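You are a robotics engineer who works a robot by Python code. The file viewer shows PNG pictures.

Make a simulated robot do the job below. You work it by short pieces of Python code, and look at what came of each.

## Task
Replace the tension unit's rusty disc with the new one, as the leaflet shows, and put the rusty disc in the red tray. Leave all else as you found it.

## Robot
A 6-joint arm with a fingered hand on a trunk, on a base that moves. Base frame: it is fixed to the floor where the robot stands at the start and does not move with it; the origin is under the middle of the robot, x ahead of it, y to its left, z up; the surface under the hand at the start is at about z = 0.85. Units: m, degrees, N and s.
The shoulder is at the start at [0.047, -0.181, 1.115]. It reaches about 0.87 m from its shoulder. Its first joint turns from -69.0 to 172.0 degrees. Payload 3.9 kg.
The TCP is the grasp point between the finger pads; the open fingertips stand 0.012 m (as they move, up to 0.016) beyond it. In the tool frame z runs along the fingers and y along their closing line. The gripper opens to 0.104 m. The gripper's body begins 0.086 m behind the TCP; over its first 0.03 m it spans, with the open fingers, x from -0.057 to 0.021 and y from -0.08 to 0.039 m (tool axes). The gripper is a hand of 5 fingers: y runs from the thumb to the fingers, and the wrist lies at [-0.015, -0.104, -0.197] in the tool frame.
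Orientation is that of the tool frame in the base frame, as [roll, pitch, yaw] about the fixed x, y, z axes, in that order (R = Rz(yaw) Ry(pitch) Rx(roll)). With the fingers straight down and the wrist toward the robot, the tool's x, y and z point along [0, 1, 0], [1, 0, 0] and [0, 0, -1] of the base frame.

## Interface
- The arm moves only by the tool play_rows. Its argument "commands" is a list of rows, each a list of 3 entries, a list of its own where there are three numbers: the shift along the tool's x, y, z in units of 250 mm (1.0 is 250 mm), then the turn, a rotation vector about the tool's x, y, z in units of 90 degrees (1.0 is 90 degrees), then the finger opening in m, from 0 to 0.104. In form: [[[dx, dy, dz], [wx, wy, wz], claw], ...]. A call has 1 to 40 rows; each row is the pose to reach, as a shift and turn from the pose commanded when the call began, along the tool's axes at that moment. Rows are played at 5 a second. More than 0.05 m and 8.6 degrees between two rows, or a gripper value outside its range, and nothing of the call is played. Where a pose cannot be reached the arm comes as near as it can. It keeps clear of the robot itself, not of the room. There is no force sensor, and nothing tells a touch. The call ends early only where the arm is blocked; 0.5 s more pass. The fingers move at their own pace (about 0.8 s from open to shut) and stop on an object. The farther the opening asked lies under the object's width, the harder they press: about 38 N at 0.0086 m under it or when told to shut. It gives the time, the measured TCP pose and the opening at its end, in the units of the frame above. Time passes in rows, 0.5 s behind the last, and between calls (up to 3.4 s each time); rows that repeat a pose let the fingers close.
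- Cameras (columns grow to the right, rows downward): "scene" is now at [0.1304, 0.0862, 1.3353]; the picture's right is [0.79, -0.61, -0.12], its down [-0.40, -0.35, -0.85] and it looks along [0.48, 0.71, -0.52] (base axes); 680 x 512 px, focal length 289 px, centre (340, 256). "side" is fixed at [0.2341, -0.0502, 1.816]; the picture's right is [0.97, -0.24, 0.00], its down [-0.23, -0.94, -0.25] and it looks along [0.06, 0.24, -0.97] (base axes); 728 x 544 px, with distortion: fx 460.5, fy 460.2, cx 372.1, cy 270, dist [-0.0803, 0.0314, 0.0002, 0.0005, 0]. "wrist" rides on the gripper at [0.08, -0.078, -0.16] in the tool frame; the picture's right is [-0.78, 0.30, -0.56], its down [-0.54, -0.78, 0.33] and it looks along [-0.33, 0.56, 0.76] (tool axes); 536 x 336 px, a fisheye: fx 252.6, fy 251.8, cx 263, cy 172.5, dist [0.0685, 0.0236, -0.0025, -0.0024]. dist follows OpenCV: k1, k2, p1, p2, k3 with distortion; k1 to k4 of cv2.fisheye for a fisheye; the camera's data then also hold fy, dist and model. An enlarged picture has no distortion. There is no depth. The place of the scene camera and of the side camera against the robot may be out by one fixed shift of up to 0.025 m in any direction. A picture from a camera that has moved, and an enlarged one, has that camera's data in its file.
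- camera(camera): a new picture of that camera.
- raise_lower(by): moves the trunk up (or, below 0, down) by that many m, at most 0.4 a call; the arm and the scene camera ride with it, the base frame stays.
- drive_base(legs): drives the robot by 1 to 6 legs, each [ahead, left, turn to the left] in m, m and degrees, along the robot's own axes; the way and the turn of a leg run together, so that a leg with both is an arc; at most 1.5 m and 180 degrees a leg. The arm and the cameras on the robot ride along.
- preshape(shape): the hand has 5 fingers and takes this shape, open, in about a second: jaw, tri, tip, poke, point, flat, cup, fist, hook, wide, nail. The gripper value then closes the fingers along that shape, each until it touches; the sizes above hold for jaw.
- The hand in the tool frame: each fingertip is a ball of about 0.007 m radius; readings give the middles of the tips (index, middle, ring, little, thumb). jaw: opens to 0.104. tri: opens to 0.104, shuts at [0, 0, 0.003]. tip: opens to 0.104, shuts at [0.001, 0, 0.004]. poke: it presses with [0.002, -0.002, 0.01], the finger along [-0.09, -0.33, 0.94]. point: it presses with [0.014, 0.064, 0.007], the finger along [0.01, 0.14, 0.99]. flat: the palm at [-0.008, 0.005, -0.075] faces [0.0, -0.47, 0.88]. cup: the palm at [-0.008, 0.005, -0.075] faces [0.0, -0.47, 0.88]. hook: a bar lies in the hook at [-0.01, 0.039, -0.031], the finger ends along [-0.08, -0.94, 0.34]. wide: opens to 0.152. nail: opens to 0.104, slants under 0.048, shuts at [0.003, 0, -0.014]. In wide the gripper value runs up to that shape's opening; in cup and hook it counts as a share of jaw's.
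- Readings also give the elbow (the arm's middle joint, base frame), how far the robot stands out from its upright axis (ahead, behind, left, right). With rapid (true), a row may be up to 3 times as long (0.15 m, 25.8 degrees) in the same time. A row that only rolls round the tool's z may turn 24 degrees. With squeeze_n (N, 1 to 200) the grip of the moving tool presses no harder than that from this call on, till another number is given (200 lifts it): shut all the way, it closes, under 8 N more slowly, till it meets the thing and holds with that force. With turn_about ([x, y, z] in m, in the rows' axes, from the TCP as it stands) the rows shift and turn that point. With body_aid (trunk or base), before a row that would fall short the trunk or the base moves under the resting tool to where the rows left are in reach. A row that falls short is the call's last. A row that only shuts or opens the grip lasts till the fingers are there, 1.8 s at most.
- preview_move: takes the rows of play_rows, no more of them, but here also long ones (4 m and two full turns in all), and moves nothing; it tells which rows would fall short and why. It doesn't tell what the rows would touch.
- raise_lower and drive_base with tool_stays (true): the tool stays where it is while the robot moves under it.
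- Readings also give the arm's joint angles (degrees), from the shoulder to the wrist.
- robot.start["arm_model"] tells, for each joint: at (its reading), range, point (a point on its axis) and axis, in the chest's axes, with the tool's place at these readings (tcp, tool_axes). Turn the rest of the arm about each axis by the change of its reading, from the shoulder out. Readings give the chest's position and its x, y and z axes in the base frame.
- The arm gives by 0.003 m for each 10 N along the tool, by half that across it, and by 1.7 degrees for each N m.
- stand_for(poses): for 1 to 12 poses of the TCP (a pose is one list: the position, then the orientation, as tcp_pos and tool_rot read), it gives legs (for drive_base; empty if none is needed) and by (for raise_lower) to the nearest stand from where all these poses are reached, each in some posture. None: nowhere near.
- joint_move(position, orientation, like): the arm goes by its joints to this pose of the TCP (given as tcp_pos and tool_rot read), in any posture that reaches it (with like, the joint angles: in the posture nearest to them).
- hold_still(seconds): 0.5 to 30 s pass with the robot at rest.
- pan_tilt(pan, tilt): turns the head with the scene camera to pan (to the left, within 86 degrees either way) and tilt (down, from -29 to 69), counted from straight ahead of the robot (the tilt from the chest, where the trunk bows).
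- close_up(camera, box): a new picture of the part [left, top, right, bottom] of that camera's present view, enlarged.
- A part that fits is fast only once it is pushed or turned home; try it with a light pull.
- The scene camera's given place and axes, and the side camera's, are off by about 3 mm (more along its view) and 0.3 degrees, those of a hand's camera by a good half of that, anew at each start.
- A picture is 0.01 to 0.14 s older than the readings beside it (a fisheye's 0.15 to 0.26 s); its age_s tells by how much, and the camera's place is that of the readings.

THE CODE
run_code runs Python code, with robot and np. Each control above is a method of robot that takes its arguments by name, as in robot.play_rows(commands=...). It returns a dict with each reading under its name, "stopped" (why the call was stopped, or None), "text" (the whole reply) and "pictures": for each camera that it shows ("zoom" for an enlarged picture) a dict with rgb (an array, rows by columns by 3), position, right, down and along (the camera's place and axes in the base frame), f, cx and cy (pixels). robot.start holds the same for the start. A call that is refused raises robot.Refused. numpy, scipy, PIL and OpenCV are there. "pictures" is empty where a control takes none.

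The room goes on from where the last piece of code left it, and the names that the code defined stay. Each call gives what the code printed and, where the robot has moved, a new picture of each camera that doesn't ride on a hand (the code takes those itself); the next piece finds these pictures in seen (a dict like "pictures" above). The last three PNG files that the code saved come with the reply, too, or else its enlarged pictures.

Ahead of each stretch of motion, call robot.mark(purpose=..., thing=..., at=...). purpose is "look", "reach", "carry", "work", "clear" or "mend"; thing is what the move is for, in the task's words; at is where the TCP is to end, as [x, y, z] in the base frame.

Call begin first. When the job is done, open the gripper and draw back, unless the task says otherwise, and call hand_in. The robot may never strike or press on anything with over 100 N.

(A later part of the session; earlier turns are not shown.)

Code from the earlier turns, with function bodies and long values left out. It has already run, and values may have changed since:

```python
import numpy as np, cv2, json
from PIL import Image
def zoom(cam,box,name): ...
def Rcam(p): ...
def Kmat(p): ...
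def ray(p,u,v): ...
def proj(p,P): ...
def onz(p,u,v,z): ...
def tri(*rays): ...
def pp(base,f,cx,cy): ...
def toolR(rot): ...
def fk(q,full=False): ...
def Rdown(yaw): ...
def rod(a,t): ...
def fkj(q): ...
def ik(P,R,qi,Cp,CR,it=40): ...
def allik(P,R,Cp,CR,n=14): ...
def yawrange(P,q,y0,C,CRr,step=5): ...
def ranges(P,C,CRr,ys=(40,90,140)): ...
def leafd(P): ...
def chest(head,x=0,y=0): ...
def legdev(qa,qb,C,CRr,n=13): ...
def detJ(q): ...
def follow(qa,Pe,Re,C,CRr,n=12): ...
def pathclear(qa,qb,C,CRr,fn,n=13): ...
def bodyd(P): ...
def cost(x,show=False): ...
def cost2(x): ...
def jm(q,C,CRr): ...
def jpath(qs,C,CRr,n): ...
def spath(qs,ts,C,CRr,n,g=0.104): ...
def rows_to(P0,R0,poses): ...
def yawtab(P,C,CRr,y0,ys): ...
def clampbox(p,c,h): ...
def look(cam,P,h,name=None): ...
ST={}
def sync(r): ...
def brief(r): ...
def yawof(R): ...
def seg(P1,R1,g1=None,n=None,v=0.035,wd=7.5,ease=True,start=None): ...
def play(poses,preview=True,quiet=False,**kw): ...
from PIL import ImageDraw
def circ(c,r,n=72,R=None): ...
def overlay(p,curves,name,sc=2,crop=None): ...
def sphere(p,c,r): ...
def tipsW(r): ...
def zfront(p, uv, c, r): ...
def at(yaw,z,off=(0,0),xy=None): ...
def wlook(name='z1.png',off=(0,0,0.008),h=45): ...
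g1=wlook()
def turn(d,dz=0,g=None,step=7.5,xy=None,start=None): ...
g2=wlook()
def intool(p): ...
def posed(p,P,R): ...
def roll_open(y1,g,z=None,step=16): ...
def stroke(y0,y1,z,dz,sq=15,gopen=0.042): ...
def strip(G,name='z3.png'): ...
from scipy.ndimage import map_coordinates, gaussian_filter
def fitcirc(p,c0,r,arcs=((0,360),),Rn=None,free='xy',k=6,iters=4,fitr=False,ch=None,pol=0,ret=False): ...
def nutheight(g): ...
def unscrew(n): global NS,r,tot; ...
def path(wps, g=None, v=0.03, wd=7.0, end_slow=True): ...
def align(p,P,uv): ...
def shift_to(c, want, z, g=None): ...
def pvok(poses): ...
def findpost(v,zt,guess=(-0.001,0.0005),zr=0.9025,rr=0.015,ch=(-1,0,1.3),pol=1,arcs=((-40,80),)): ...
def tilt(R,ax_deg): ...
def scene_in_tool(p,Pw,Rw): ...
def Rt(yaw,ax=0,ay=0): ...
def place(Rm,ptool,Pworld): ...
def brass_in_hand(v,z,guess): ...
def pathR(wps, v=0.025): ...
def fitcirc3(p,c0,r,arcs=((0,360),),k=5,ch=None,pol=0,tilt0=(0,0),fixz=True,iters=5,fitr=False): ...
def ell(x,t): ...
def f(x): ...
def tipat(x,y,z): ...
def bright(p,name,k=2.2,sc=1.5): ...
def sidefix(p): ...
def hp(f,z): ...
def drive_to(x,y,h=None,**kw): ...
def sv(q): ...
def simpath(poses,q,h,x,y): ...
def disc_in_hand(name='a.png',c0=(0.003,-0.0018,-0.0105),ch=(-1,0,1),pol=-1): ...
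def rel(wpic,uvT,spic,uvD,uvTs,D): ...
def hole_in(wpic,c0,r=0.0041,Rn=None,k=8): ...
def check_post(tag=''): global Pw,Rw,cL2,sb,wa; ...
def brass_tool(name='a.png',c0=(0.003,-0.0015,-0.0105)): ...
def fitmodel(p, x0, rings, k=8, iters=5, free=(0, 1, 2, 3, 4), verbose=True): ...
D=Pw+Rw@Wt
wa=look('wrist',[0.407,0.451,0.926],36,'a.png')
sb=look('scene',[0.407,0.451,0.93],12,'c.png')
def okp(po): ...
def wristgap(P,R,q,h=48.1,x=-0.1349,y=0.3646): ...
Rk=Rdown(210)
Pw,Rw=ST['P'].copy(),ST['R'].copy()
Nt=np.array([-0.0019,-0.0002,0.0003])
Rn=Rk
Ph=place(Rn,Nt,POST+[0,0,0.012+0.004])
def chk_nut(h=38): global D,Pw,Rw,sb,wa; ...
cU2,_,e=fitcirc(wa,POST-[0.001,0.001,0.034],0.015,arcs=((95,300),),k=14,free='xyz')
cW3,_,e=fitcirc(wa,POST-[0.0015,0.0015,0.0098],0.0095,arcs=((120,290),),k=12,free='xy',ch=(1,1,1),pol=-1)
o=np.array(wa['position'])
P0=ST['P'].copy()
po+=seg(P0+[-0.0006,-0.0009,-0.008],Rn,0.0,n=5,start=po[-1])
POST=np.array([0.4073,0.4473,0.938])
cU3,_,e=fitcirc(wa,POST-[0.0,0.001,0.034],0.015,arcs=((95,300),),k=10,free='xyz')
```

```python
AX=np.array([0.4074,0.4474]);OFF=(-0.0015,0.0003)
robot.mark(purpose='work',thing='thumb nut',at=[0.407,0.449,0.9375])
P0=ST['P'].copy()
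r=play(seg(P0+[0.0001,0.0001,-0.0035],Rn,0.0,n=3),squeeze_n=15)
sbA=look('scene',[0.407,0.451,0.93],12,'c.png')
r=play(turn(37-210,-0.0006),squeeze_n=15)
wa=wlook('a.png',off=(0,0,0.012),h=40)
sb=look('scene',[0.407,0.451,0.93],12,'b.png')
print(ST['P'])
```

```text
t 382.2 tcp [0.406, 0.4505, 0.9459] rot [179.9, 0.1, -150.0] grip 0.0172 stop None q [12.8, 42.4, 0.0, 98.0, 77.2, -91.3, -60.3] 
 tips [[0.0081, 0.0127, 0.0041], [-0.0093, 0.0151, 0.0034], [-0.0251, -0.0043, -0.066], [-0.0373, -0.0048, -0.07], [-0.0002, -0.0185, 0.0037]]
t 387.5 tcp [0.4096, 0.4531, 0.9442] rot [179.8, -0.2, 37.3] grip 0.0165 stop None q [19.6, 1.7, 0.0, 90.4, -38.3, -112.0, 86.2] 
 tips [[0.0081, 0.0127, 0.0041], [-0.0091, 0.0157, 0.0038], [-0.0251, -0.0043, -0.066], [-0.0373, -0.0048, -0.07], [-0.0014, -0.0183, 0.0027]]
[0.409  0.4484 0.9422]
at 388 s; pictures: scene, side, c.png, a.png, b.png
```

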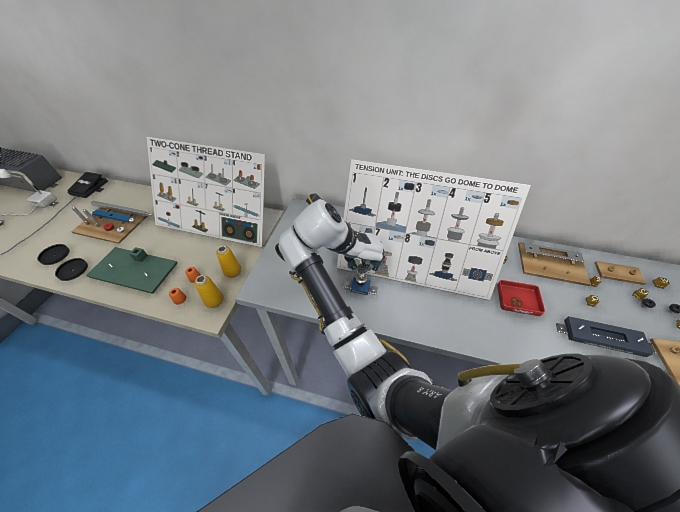

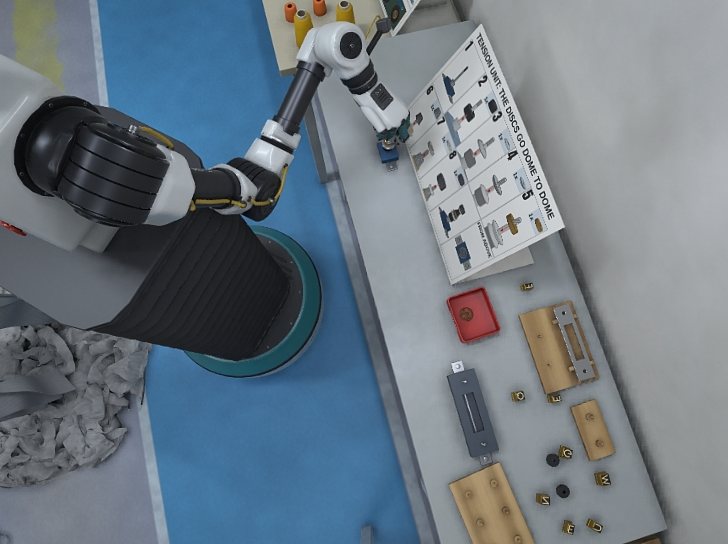

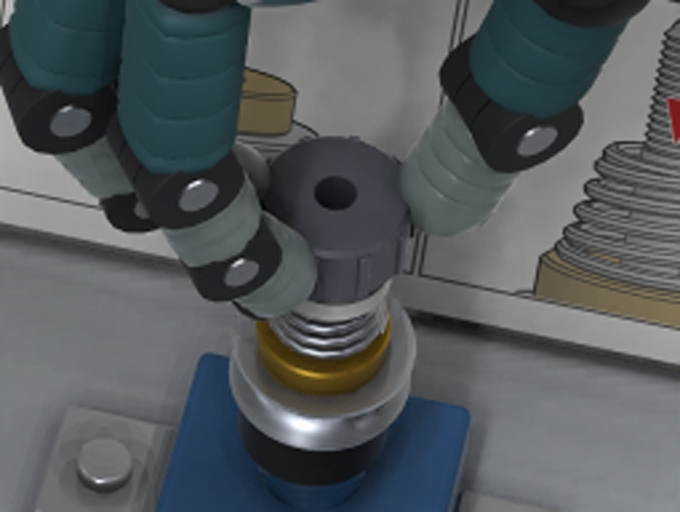

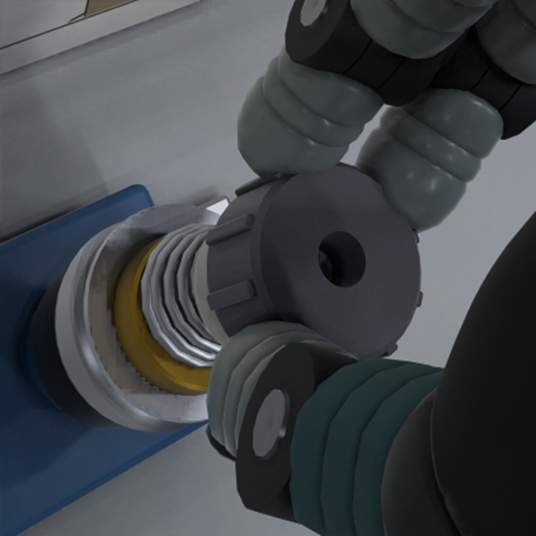

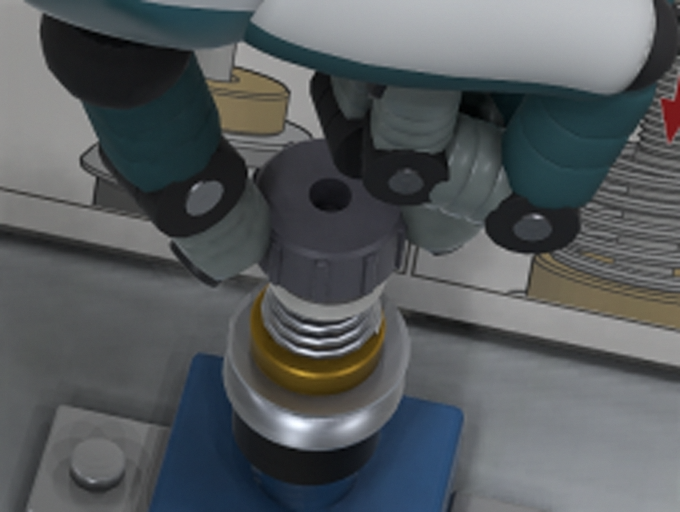

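```python
ZG=0.9424;NST=1
def nutv(sb):
    # centre of the nut's hole and of the unit's left bolt in the scene close-up
    g=gaussian_filter(sb['rgb'].astype(float).mean(2),2.0)
    return g
def do_strokes(n,sq=15):
    global ZG,NST
    for i in range(n):
        r=stroke(212,37,ZG,-0.0005,sq=sq);ZG-=0.000486;NST+=1
    return r
r=do_strokes(3)
wa=wlook('a.png',off=(0,0,0.012),h=40)
sb=look('scene',[0.407,0.451,0.93],12,'b.png')
```

```text
t 398.7 tcp [0.4082, 0.4514, 0.9422] rot [179.8, 0.0, 36.7] grip 0.0165 stop None q [19.5, 1.5, 0.0, 90.1, -38.4, -112.2, 86.8] 
 tips [[0.0091, 0.0125, 0.0039], [-0.0089, 0.0158, 0.0034], [-0.0248, -0.0041, -0.0657], [-0.0362, -0.0057, -0.0705], [0.0014, -0.0167, 0.0028]]
t 410.0 tcp [0.4082, 0.4534, 0.9417] rot [180.0, 0.1, 36.8] grip 0.0169 stop None q [19.5, 1.6, 0.0, 90.0, -38.3, -112.1, 86.8] 
 tips [[0.0076, 0.0147, 0.0041], [-0.0079, 0.0168, 0.0039], [-0.0256, -0.0037, -0.0642], [-0.037, -0.0055, -0.0708], [-0.0011, -0.017, 0.003]]
t 421.9 tcp [0.4071, 0.4524, 0.9409] rot [179.8, 0.0, 36.7] grip 0.0161 stop None q [19.3, 1.5, 0.0, 90.1, -38.3, -112.1, 86.8] 
 tips [[0.0093, 0.0138, 0.0036], [-0.0098, 0.0146, 0.0041], [-0.0257, -0.0038, -0.0655], [-0.0373, -0.0043, -0.071], [0.0, -0.0167, 0.0031]]
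at 422 s; pictures: scene, side, a.png, b.png
```

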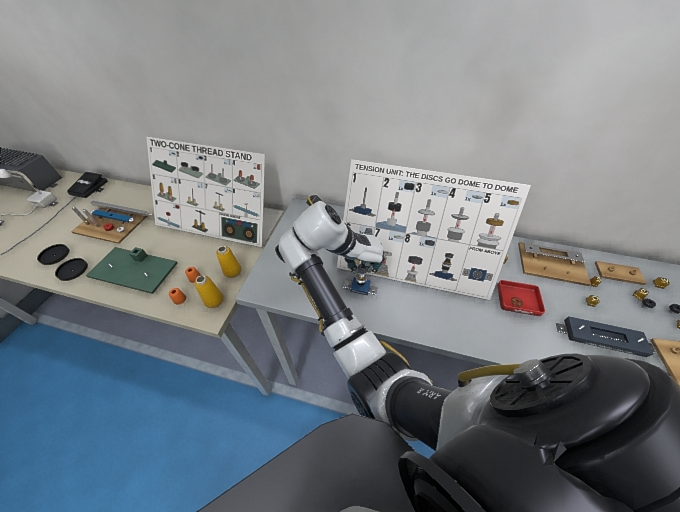

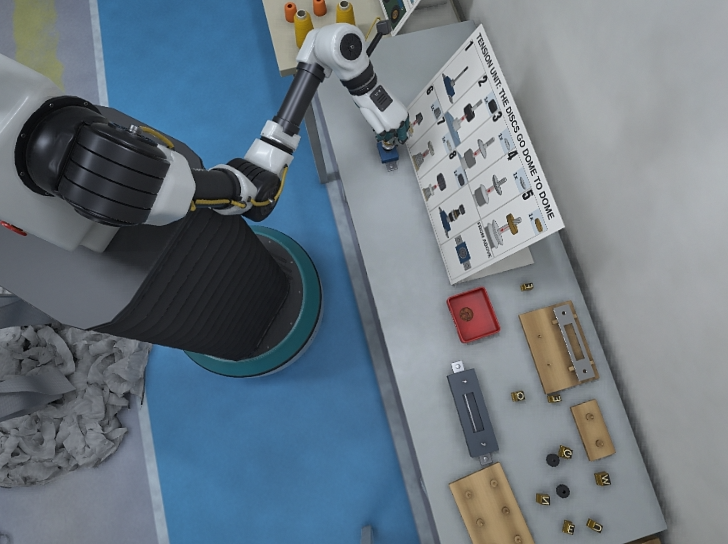

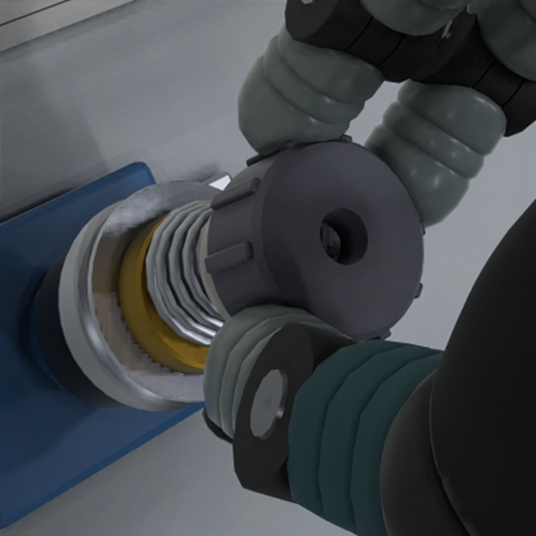

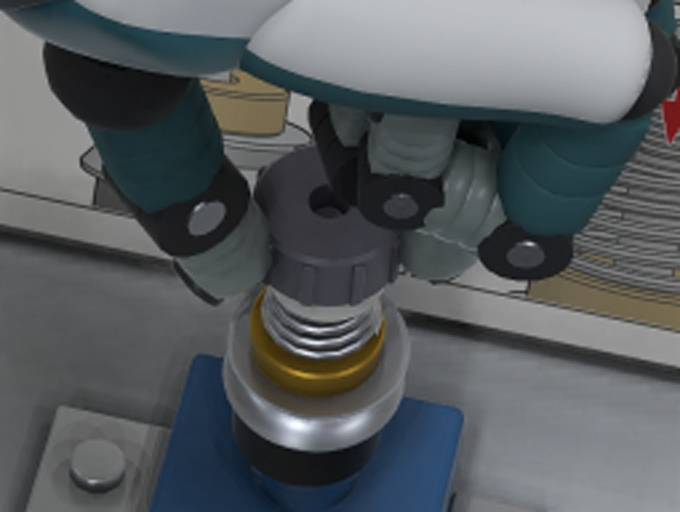

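```python
r=do_strokes(4)
wa=wlook('a.png',off=(0,0,0.012),h=40)
sb=look('scene',[0.407,0.451,0.93],12,'b.png')
print(NST,ZG)
```

```text
t 432.6 tcp [0.4085, 0.452, 0.9393] rot [179.8, -0.1, 36.7] grip 0.0179 stop None q [19.3, 1.5, 0.0, 90.1, -38.4, -112.0, 86.9] 
 tips [[0.0092, 0.0135, 0.0043], [-0.01, 0.0161, 0.003], [-0.0248, -0.0053, -0.0663], [-0.0374, -0.0063, -0.0709], [0.0005, -0.0168, 0.0028]]
t 443.8 tcp [0.4089, 0.4536, 0.9403] rot [179.6, -0.4, 36.8] grip 0.0174 stop None q [19.3, 1.4, 0.0, 90.0, -38.7, -111.6, 87.1] 
 tips [[0.0093, 0.0134, 0.0039], [-0.0089, 0.017, 0.0029], [-0.0246, -0.0036, -0.0651], [-0.0366, -0.0064, -0.0698], [0.0003, -0.0171, 0.0021]]
t 454.9 tcp [0.409, 0.4527, 0.9412] rot [179.7, -0.3, 36.8] grip 0.0169 stop None q [19.3, 1.5, 0.0, 90.0, -38.4, -111.7, 87.1] 
 tips [[0.0092, 0.0123, 0.004], [-0.0088, 0.0159, 0.0037], [-0.0256, -0.0046, -0.0657], [-0.037, -0.0066, -0.0708], [0.0002, -0.0173, 0.004]]
t 466.1 tcp [0.4096, 0.4522, 0.9389] rot [179.6, -0.1, 36.7] grip 0.017 stop None q [19.3, 1.6, 0.0, 89.9, -38.3, -111.7, 87.1] 
 tips [[0.0103, 0.0134, 0.0033], [-0.009, 0.0155, 0.0041], [-0.0254, -0.0032, -0.0657], [-0.0371, -0.0052, -0.0702], [0.0003, -0.0174, 0.0033]]
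8 0.9389980000000001
at 466 s; pictures: scene, side, a.png, b.png
```

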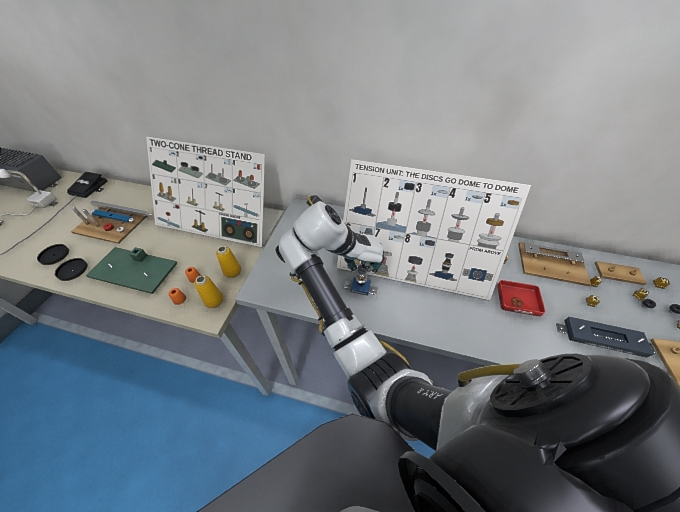

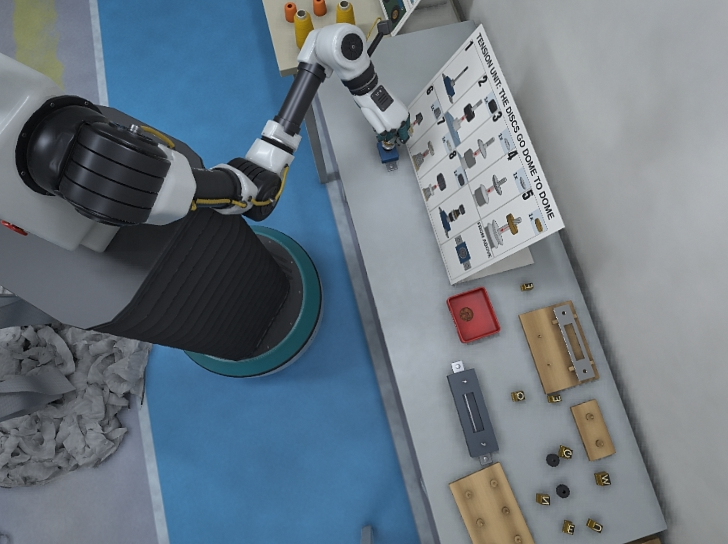

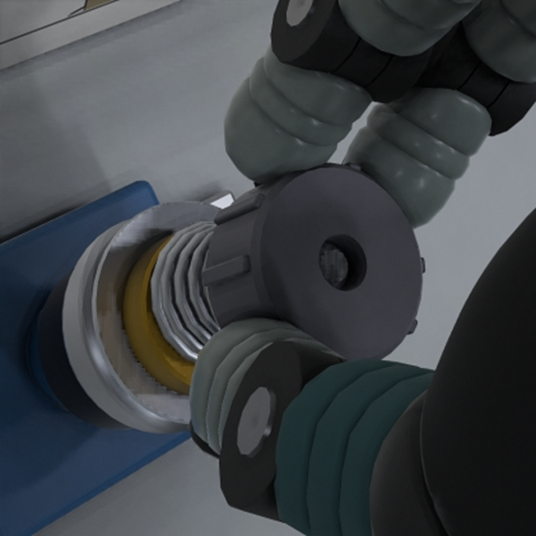

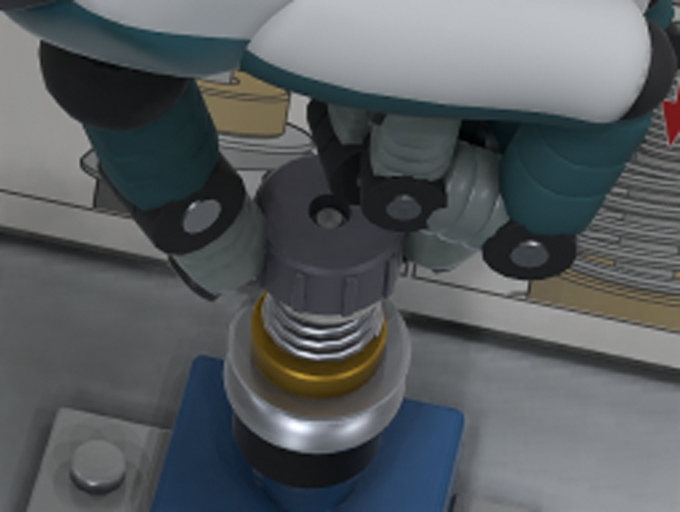

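```python
def stroke_watch(y0=212,y1=37,sq=15,names=('a.png','c.png')):
    global ZG,NST
    po=roll_open(y0,0.042);P,R=at(y0,ZG,OFF);po+=[(P,R,0.042),(P,R,0.0)]
    play(po,quiet=True,squeeze_n=sq)
    A=intool(robot.close_up(camera='wrist',box=BOX)['pictures']['zoom'])
    r=play(turn(y1-y0,-0.0005*abs(y1-y0)/175),squeeze_n=sq);ZG-=0.000486*abs(y1-y0)/175;NST+=1
    B=intool(robot.close_up(camera='wrist',box=BOX)['pictures']['zoom'])
    Image.fromarray(np.hstack([A['rgb'],B['rgb']])).save('a.png')
    return A,B
pw_=intool(robot.camera(camera='wrist')['pictures']['wrist']);BOX=clampbox(pw_,proj(pw_,[-0.0015,0,0.004]),30)
A9,B9=stroke_watch()
sb=look('scene',[0.407,0.451,0.93],12,'b.png')
```

```text
t 476.9 tcp [0.4081, 0.452, 0.9389] rot [179.8, 0.0, 36.9] grip 0.0148 stop None q [19.1, 1.6, 0.0, 89.9, -38.2, -111.6, 87.0] 
 tips [[0.0086, 0.0133, 0.0041], [-0.0087, 0.0161, 0.0042], [-0.0248, -0.0041, -0.0661], [-0.0364, -0.0052, -0.0705], [-0.0001, -0.0168, 0.0022]]
at 477 s; pictures: scene, side, a.png, b.png
```

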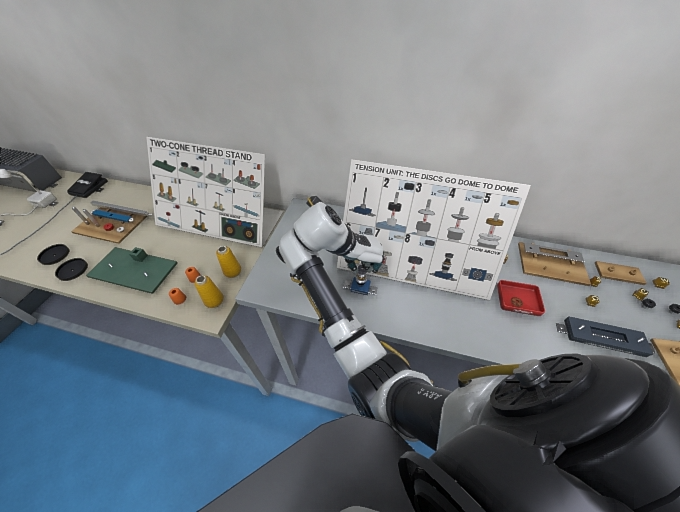

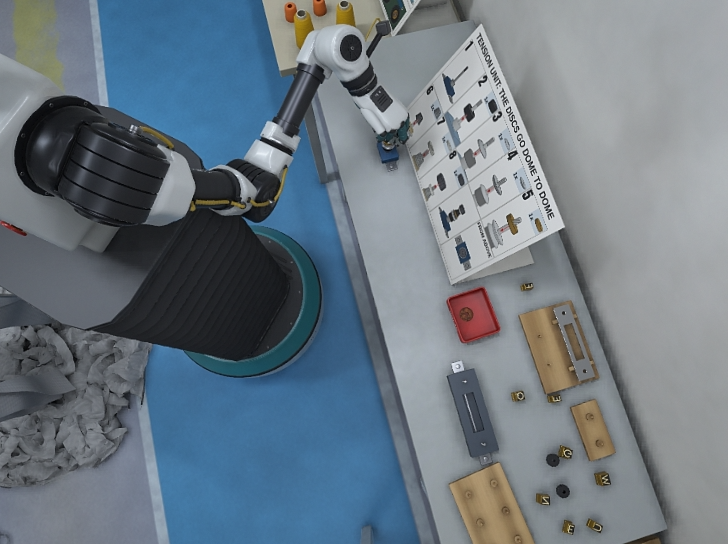

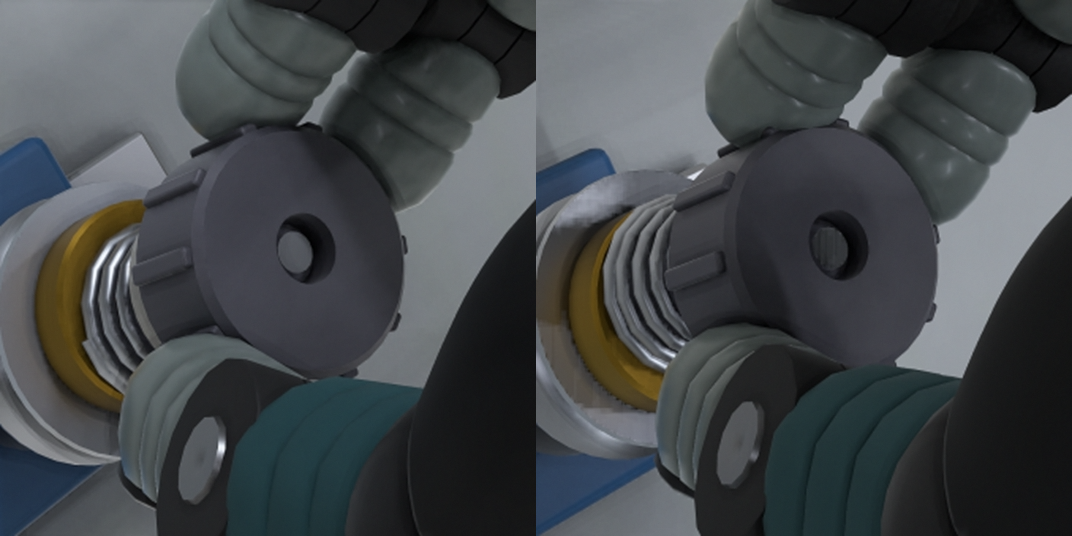

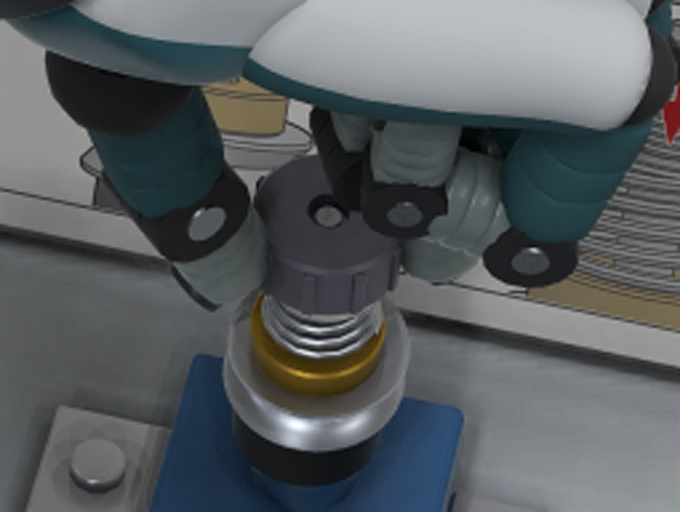

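```python
A10,B10=stroke_watch()
sb=look('scene',[0.407,0.451,0.93],12,'b.png')
def depth(t,uvN,z0=-0.001,name=None):
    c0=onz(t,*uvN,z0)
    c,_,e=fitcirc(t,c0,0.0033,k=5,free='xy',arcs=((90,270),),ch=(1,1,1),pol=1)
    return c
W=Image.new('RGB',(1608,536))
for i,n_ in enumerate(['g1','g2','w0']):
    o_=globals()[n_]
    if isinstance(o_,dict) and 'rgb' in o_:
        print(n_,o_['f'],np.round(o_['position'],3));im=Image.fromarray(o_['rgb']);im.thumbnail((536,536));W.paste(im,(i*536,0))
W.save('c.png')
```

```text
t 487.7 tcp [0.4078, 0.453, 0.9383] rot [179.9, 0.1, 37.0] grip 0.0165 stop None q [19.3, 1.6, 0.0, 89.7, -38.0, -111.7, 87.0] 
 tips [[0.0092, 0.0146, 0.004], [-0.0093, 0.0156, 0.0034], [-0.0253, -0.0053, -0.0663], [-0.0367, -0.0049, -0.0714], [-0.0001, -0.0171, 0.003]]
g1 1422.8 [0.408 0.564 1.093]
g2 1426.4 [0.376 0.342 1.094]
w0 252.6 [ 0.305 -0.162  1.098]
at 488 s; pictures: scene, side, a.png, b.png, c.png
```

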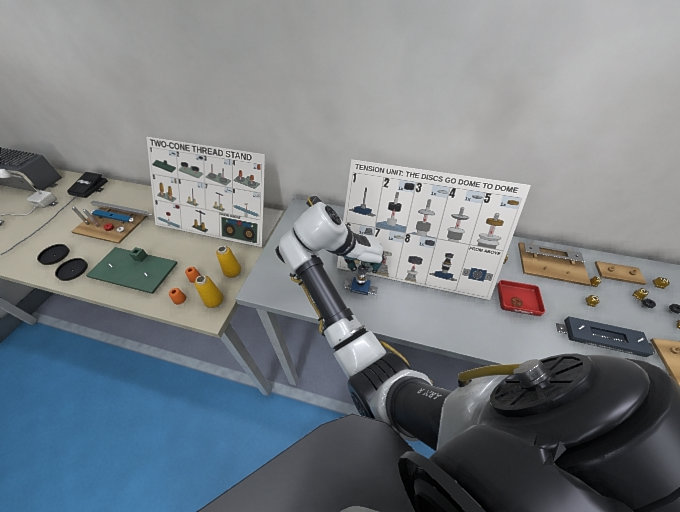

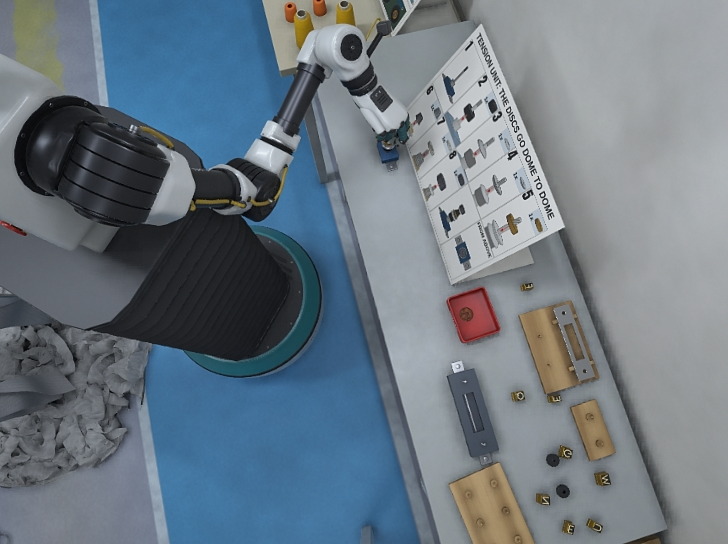

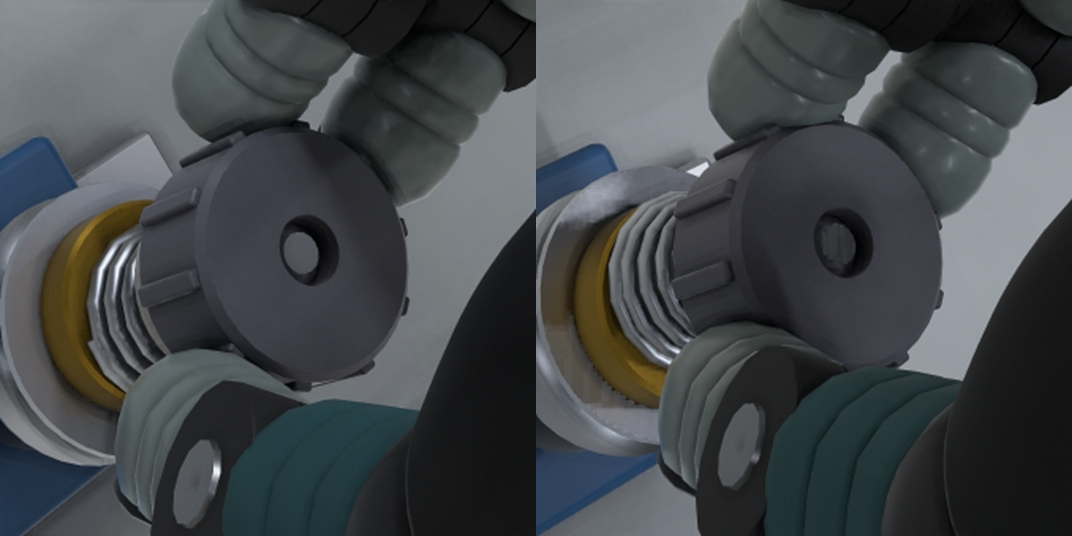

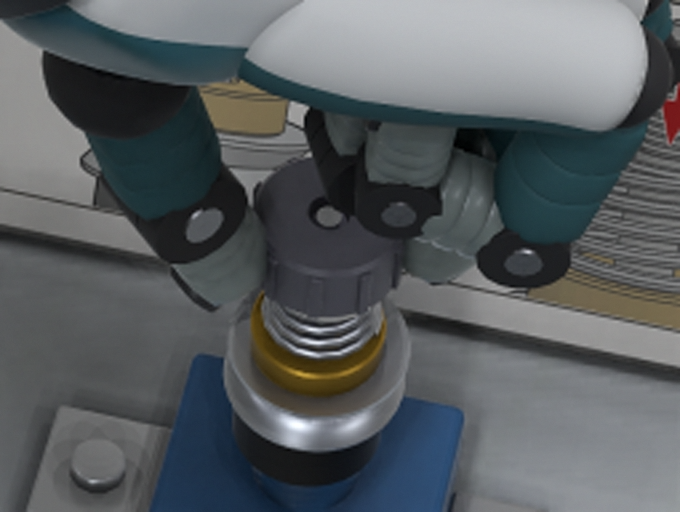

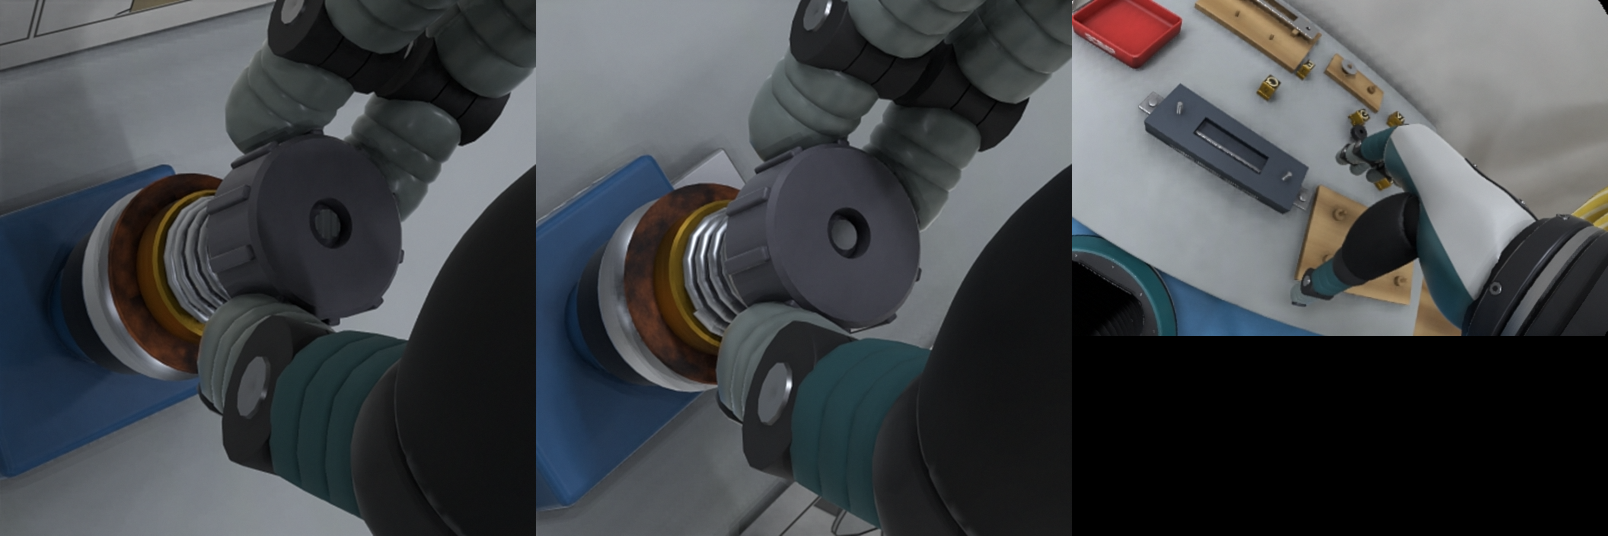

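```python
out=[]
for nm,t,uv in [('g1',intool(g1),(331,222)),('g2',intool(g2),(849-536,233)),('A9',A9,(306,247)),('B9',B9,(838-536,246)),('A10',A10,(310,249)),('B10',B10,(844-536,243))]:
    c0=onz(t,*uv,-0.001)
    c,_,e=fitcirc(t,c0,0.0033,k=5,free='xy',arcs=((60,300),),ch=(1,1,1),pol=1)
    cp_,_,e2=fitcirc(t,c+[0,0,0.001],0.0021,k=4,free='xy',arcs=((70,250),),ch=(1,1,1),pol=-1)
    o=np.array(t['position']);d=(cp_-o)/(cp_[2]-o[2])
    # depth at which the ray through the flat's centre is nearest the nut's axis
    s_=-((cp_[:2]-c[:2])@d[:2])/(d[:2]@d[:2]);Q=cp_+s_*d
    print(nm,'depth mm',round((Q[2]-c[2])*1000,2),'side',((Q-c)[:2]*1000).round(2),round(e,2),round(e2,2))
    u,v=proj(t,c);h=45*t['f']/2000
    im=Image.fromarray(t['rgb']).transform((300,300),Image.EXTENT,(u-h+.5,v-h+.5,u+h+.5,v+h+.5),Image.BICUBIC)
    im=Image.fromarray(np.clip(np.array(im)*2.2,0,255).astype('uint8'));dd_=ImageDraw.Draw(im);dd_.text((3,3),nm,fill='yellow')
    for cv in (circ(c,0.0033,24),circ(cp_,0.0021,16)):
        for a,b in proj(t,cv): x_,y_=(a-u+h)*150/h,(b-v+h)*150/h;dd_.ellipse([x_-1,y_-1,x_+1,y_+1],fill='red')
    out.append(np.array(im))
Image.fromarray(np.vstack([np.hstack(out[:3]),np.hstack(out[3:])])).save('a.png')
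```

```text
g1 depth mm 1.09 side [0.09 0.09] 0.38 0.22
g2 depth mm 1.52 side [0.1 0.1] 0.46 0.02
A9 depth mm 2.31 side [0.06 0.06] 0.38 0.28
B9 depth mm 1.8 side [0.05 0.05] 0.38 0.24
A10 depth mm 1.8 side [0.07 0.07] 0.25 0.26
B10 depth mm 1.3 side [0.06 0.06] 0.27 0.25
at 488 s; pictures: a.png
```

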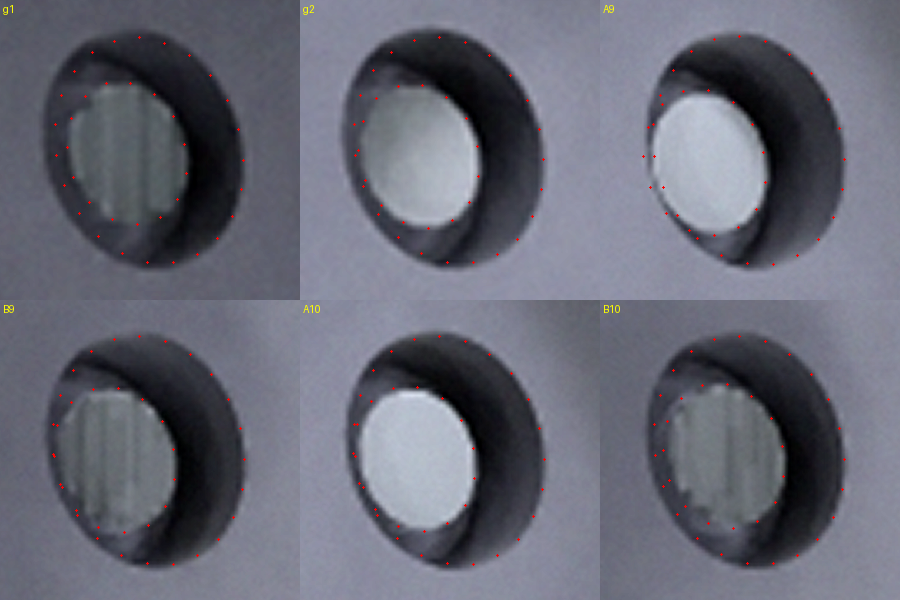

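```python
def pdepth(t,uv):
    c0=onz(t,*uv,-0.001)
    c,_,e=fitcirc(t,c0,0.0033,k=7,free='xy',arcs=((60,300),),ch=(1,1,1),pol=1)
    cp_,_,e2=fitcirc(t,c+[0,0,0.001],0.0021,k=4,free='xy',arcs=((70,250),),ch=(1,1,1),pol=-1)
    o=np.array(t['position']);d=(cp_-o)/(cp_[2]-o[2]);s_=-((cp_[:2]-c[:2])@d[:2])/(d[:2]@d[:2]);Q=cp_+s_*d
    return round((Q[2]-c[2])*1000,2),(c*1000).round(2),round(e,2),round(e2,2)
A11,B11=stroke_watch(212,107)
print(pdepth(A11,(308,247)),pdepth(B11,(308,245)))
```

```text
t 496.8 tcp [0.4055, 0.4524, 0.9382] rot [-180.0, -0.1, 106.9] grip 0.0181 stop None q [0.6, 16.0, 0.0, 115.2, -4.5, -84.7, 34.8] 
 tips [[0.0093, 0.0151, 0.0026], [-0.0088, 0.0156, 0.0044], [-0.0248, -0.0053, -0.0659], [-0.037, -0.0061, -0.0714], [-0.0001, -0.0171, 0.003]]
(np.float64(1.26), array([-2.15,  1.88, -1.  ]), 0.5, 0.26) (np.float64(1.01), array([-2.44,  1.73, -1.  ]), 0.26, 0.25)
at 497 s; pictures: scene, side, a.png
```

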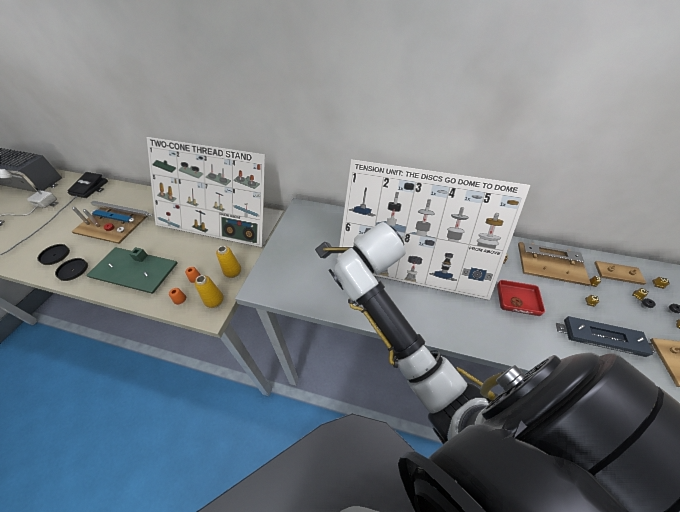

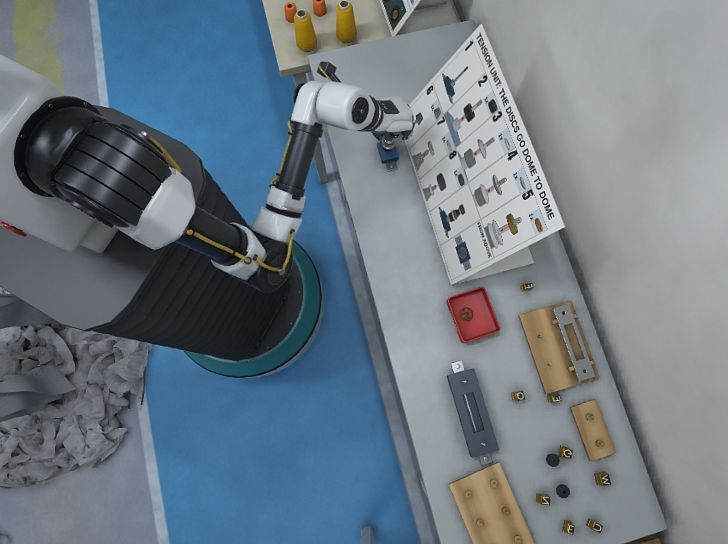

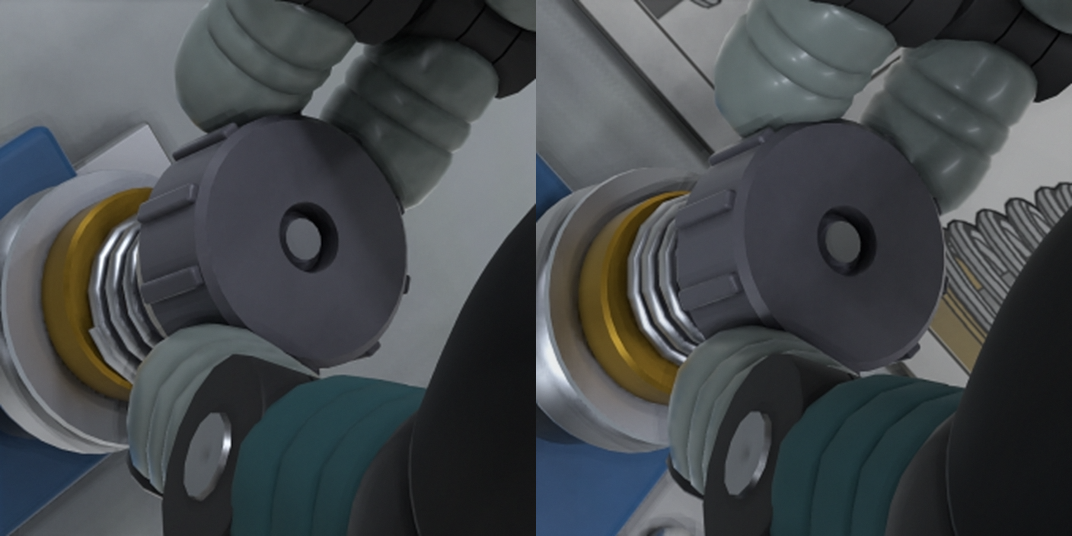

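```python
r=play(turn(-35,-0.0001),squeeze_n=15,quiet=True)
C11=intool(robot.close_up(camera='wrist',box=BOX)['pictures']['zoom'])
print(pdepth(C11,(308,245)));brief(r)
Image.fromarray(np.hstack([B11['rgb'],C11['rgb']])).save('a.png')
zs=look('side',[0.407,0.451,0.925],14,'b.png')
```

```text
(np.float64(0.94), array([-2.24,  1.75, -1.  ]), 1.63, 1.73)
t 498.4 tcp [0.4073, 0.4548, 0.9369] rot [180.0, -0.2, 72.0] grip 0.0174 stop None q [9.2, 4.2, 0.0, 104.5, -29.4, -95.9, 58.4] 
 tips [[0.0093, 0.0127, 0.0031], [-0.0077, 0.0165, 0.0042], [-0.0248, -0.0053, -0.0659], [-0.037, -0.0061, -0.0714], [-0.0007, -0.0166, 0.0035]]
at 498 s; pictures: scene, side, a.png, b.png
```

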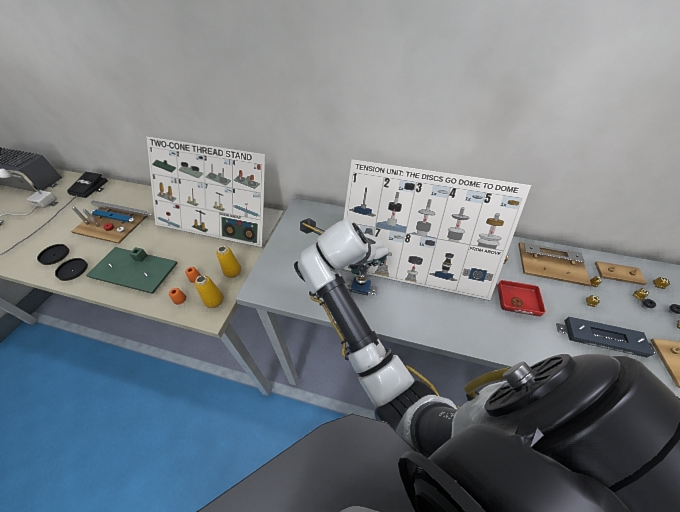

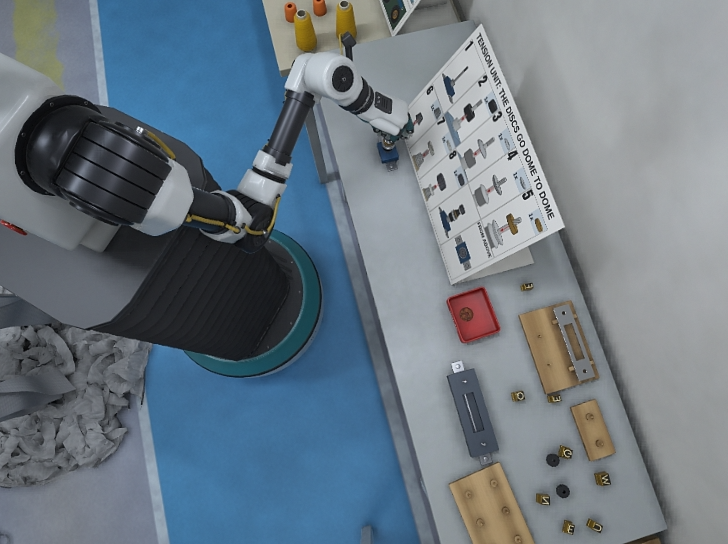

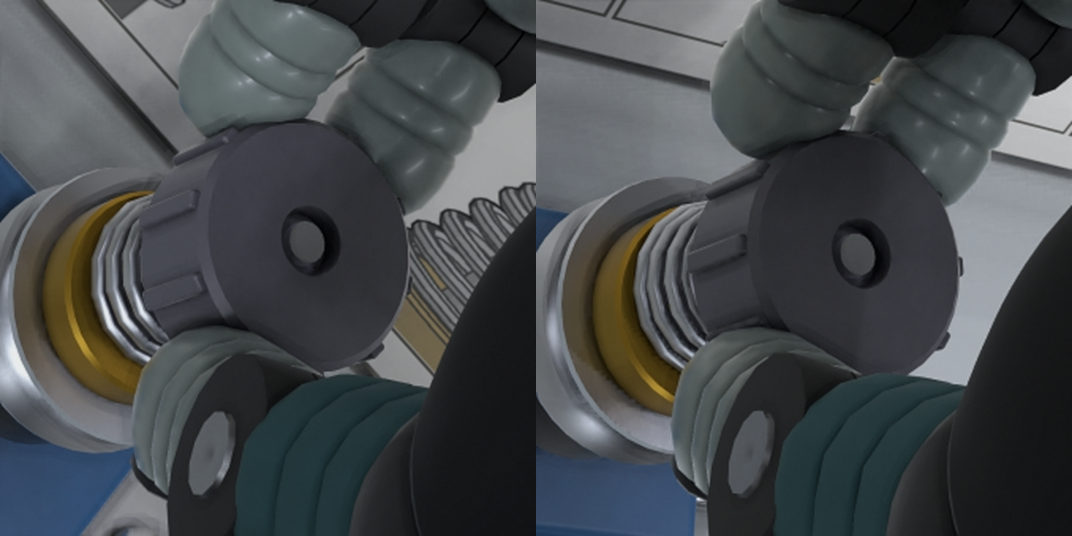

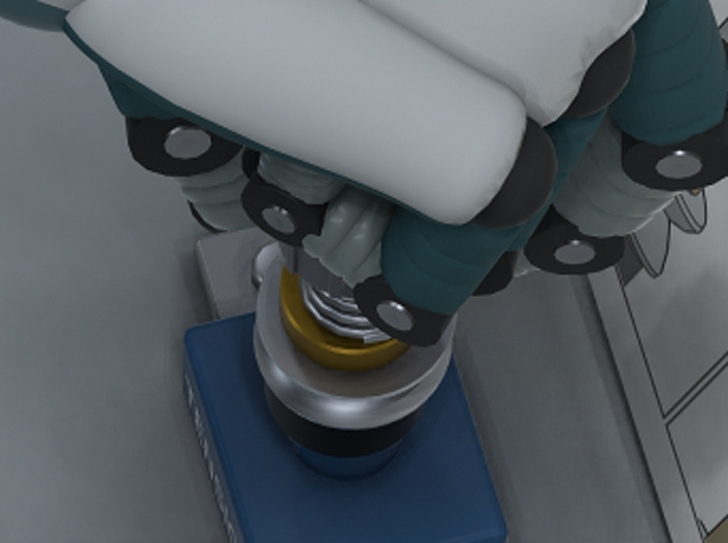

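```python
print(pdepth(C11,(861-536,253)))
P0,R0=ST['P'].copy(),ST['R']
r=play(seg(P0+[0,0,0.002],R0,0.0,n=3),squeeze_n=15)
D11=intool(robot.close_up(camera='wrist',box=BOX)['pictures']['zoom'])
Image.fromarray(np.hstack([C11['rgb'],D11['rgb']])).save('a.png')
print(pdepth(D11,(861-536-4,253)))
```

```text
(np.float64(0.94), array([-4.39,  1.35, -1.  ]), 0.28, 0.25)
t 499.2 tcp [0.4068, 0.4543, 0.9373] rot [-179.9, -0.1, 71.8] grip 0.0164 stop None q [9.2, 4.2, 0.0, 104.5, -29.5, -96.1, 58.4] 
 tips [[0.0093, 0.0127, 0.0031], [-0.0077, 0.0165, 0.0042], [-0.0248, -0.0053, -0.0659], [-0.037, -0.0061, -0.0714], [0.0015, -0.0159, 0.0018]]
(np.float64(0.93), array([-3.6 ,  1.22, -1.  ]), 0.28, 0.25)
at 499 s; pictures: scene, side, a.png
```

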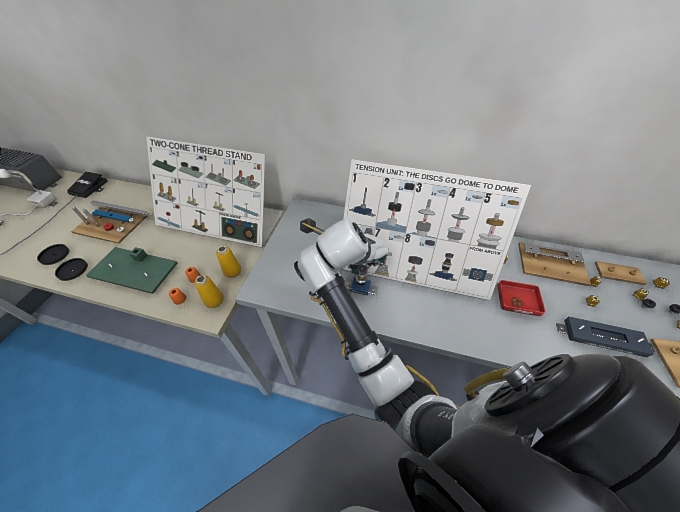

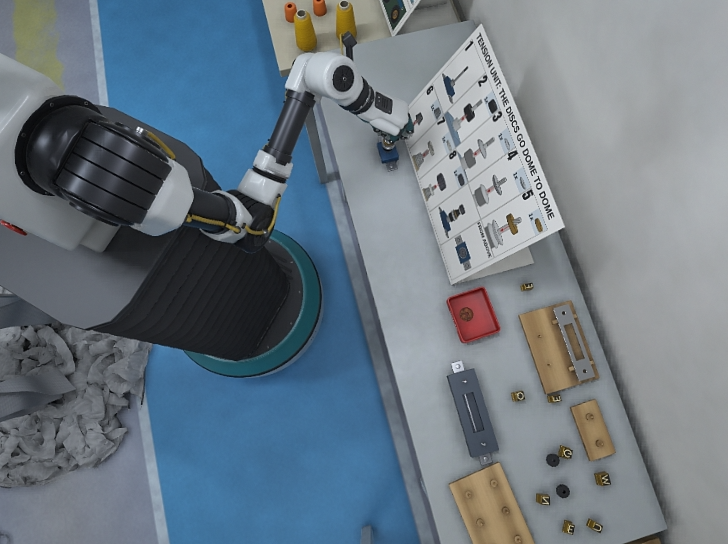

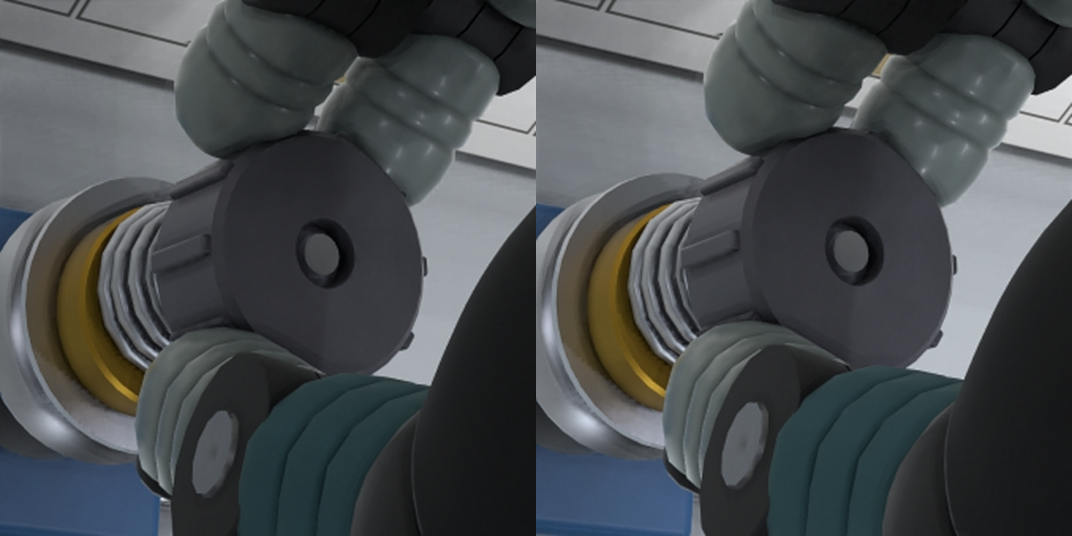

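```python
robot.mark(purpose='clear',thing='thumb nut',at=[0.33,0.53,1.03])
P0,R0=ST['P'].copy(),ST['R']
play([(P0,R0,0.044)],quiet=True)
po=path([(P0+[0,0,0.012],72,0.046),(P0+[-0.008,0.004,0.04],73,0.055),(np.array([0.33,0.53,1.03]),80,0.09)],v=0.035)
print(okp(po))
r=play(po)
f1=look('scene',[0.407,0.451,0.905],16,'a.png')
f2=look('side',[0.407,0.451,0.905],20,'b.png')
f3=look('wrist',[0.407,0.451,0.905],40,'c.png')
```

```text
would fall short: row 8, 9, 10 (row 8: the arm would meet the robot's 
would fall short: row 8, 9, 10 (row 8: the arm would meet the robot's body; short by 0.003 m and 0.0 degrees; no clear posture reaches the last pose from here; it does with the base 0.071 m ahead and 0.071 to the left; it does with the tool turned by [9.0, -12.0, 0.0] degrees about the base axes; with body_aid the robot looks for a place from which the rows are in reach)
fingertips at the last pose, as now bent (base frame): [[0.36, 0.537, 1.026], [0.357, 0.52, 1.026], [0.318, 0.51, 1.086], [0.314, 0.499, 1.093], [0.299, 0.539, 1.026]]
Traceback (most recent call last):
  File "code175", line 6, in <module>
    r=play(po)
  File "code30", line 26, in play
    if 'every row is in reach' not in t: print(t);raise RuntimeError('preview')
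                                                  ^^^^^^^^^^^^^^^^^^^^^^^^^^^^^
RuntimeError: preview
at 501 s; pictures: scene, side
```

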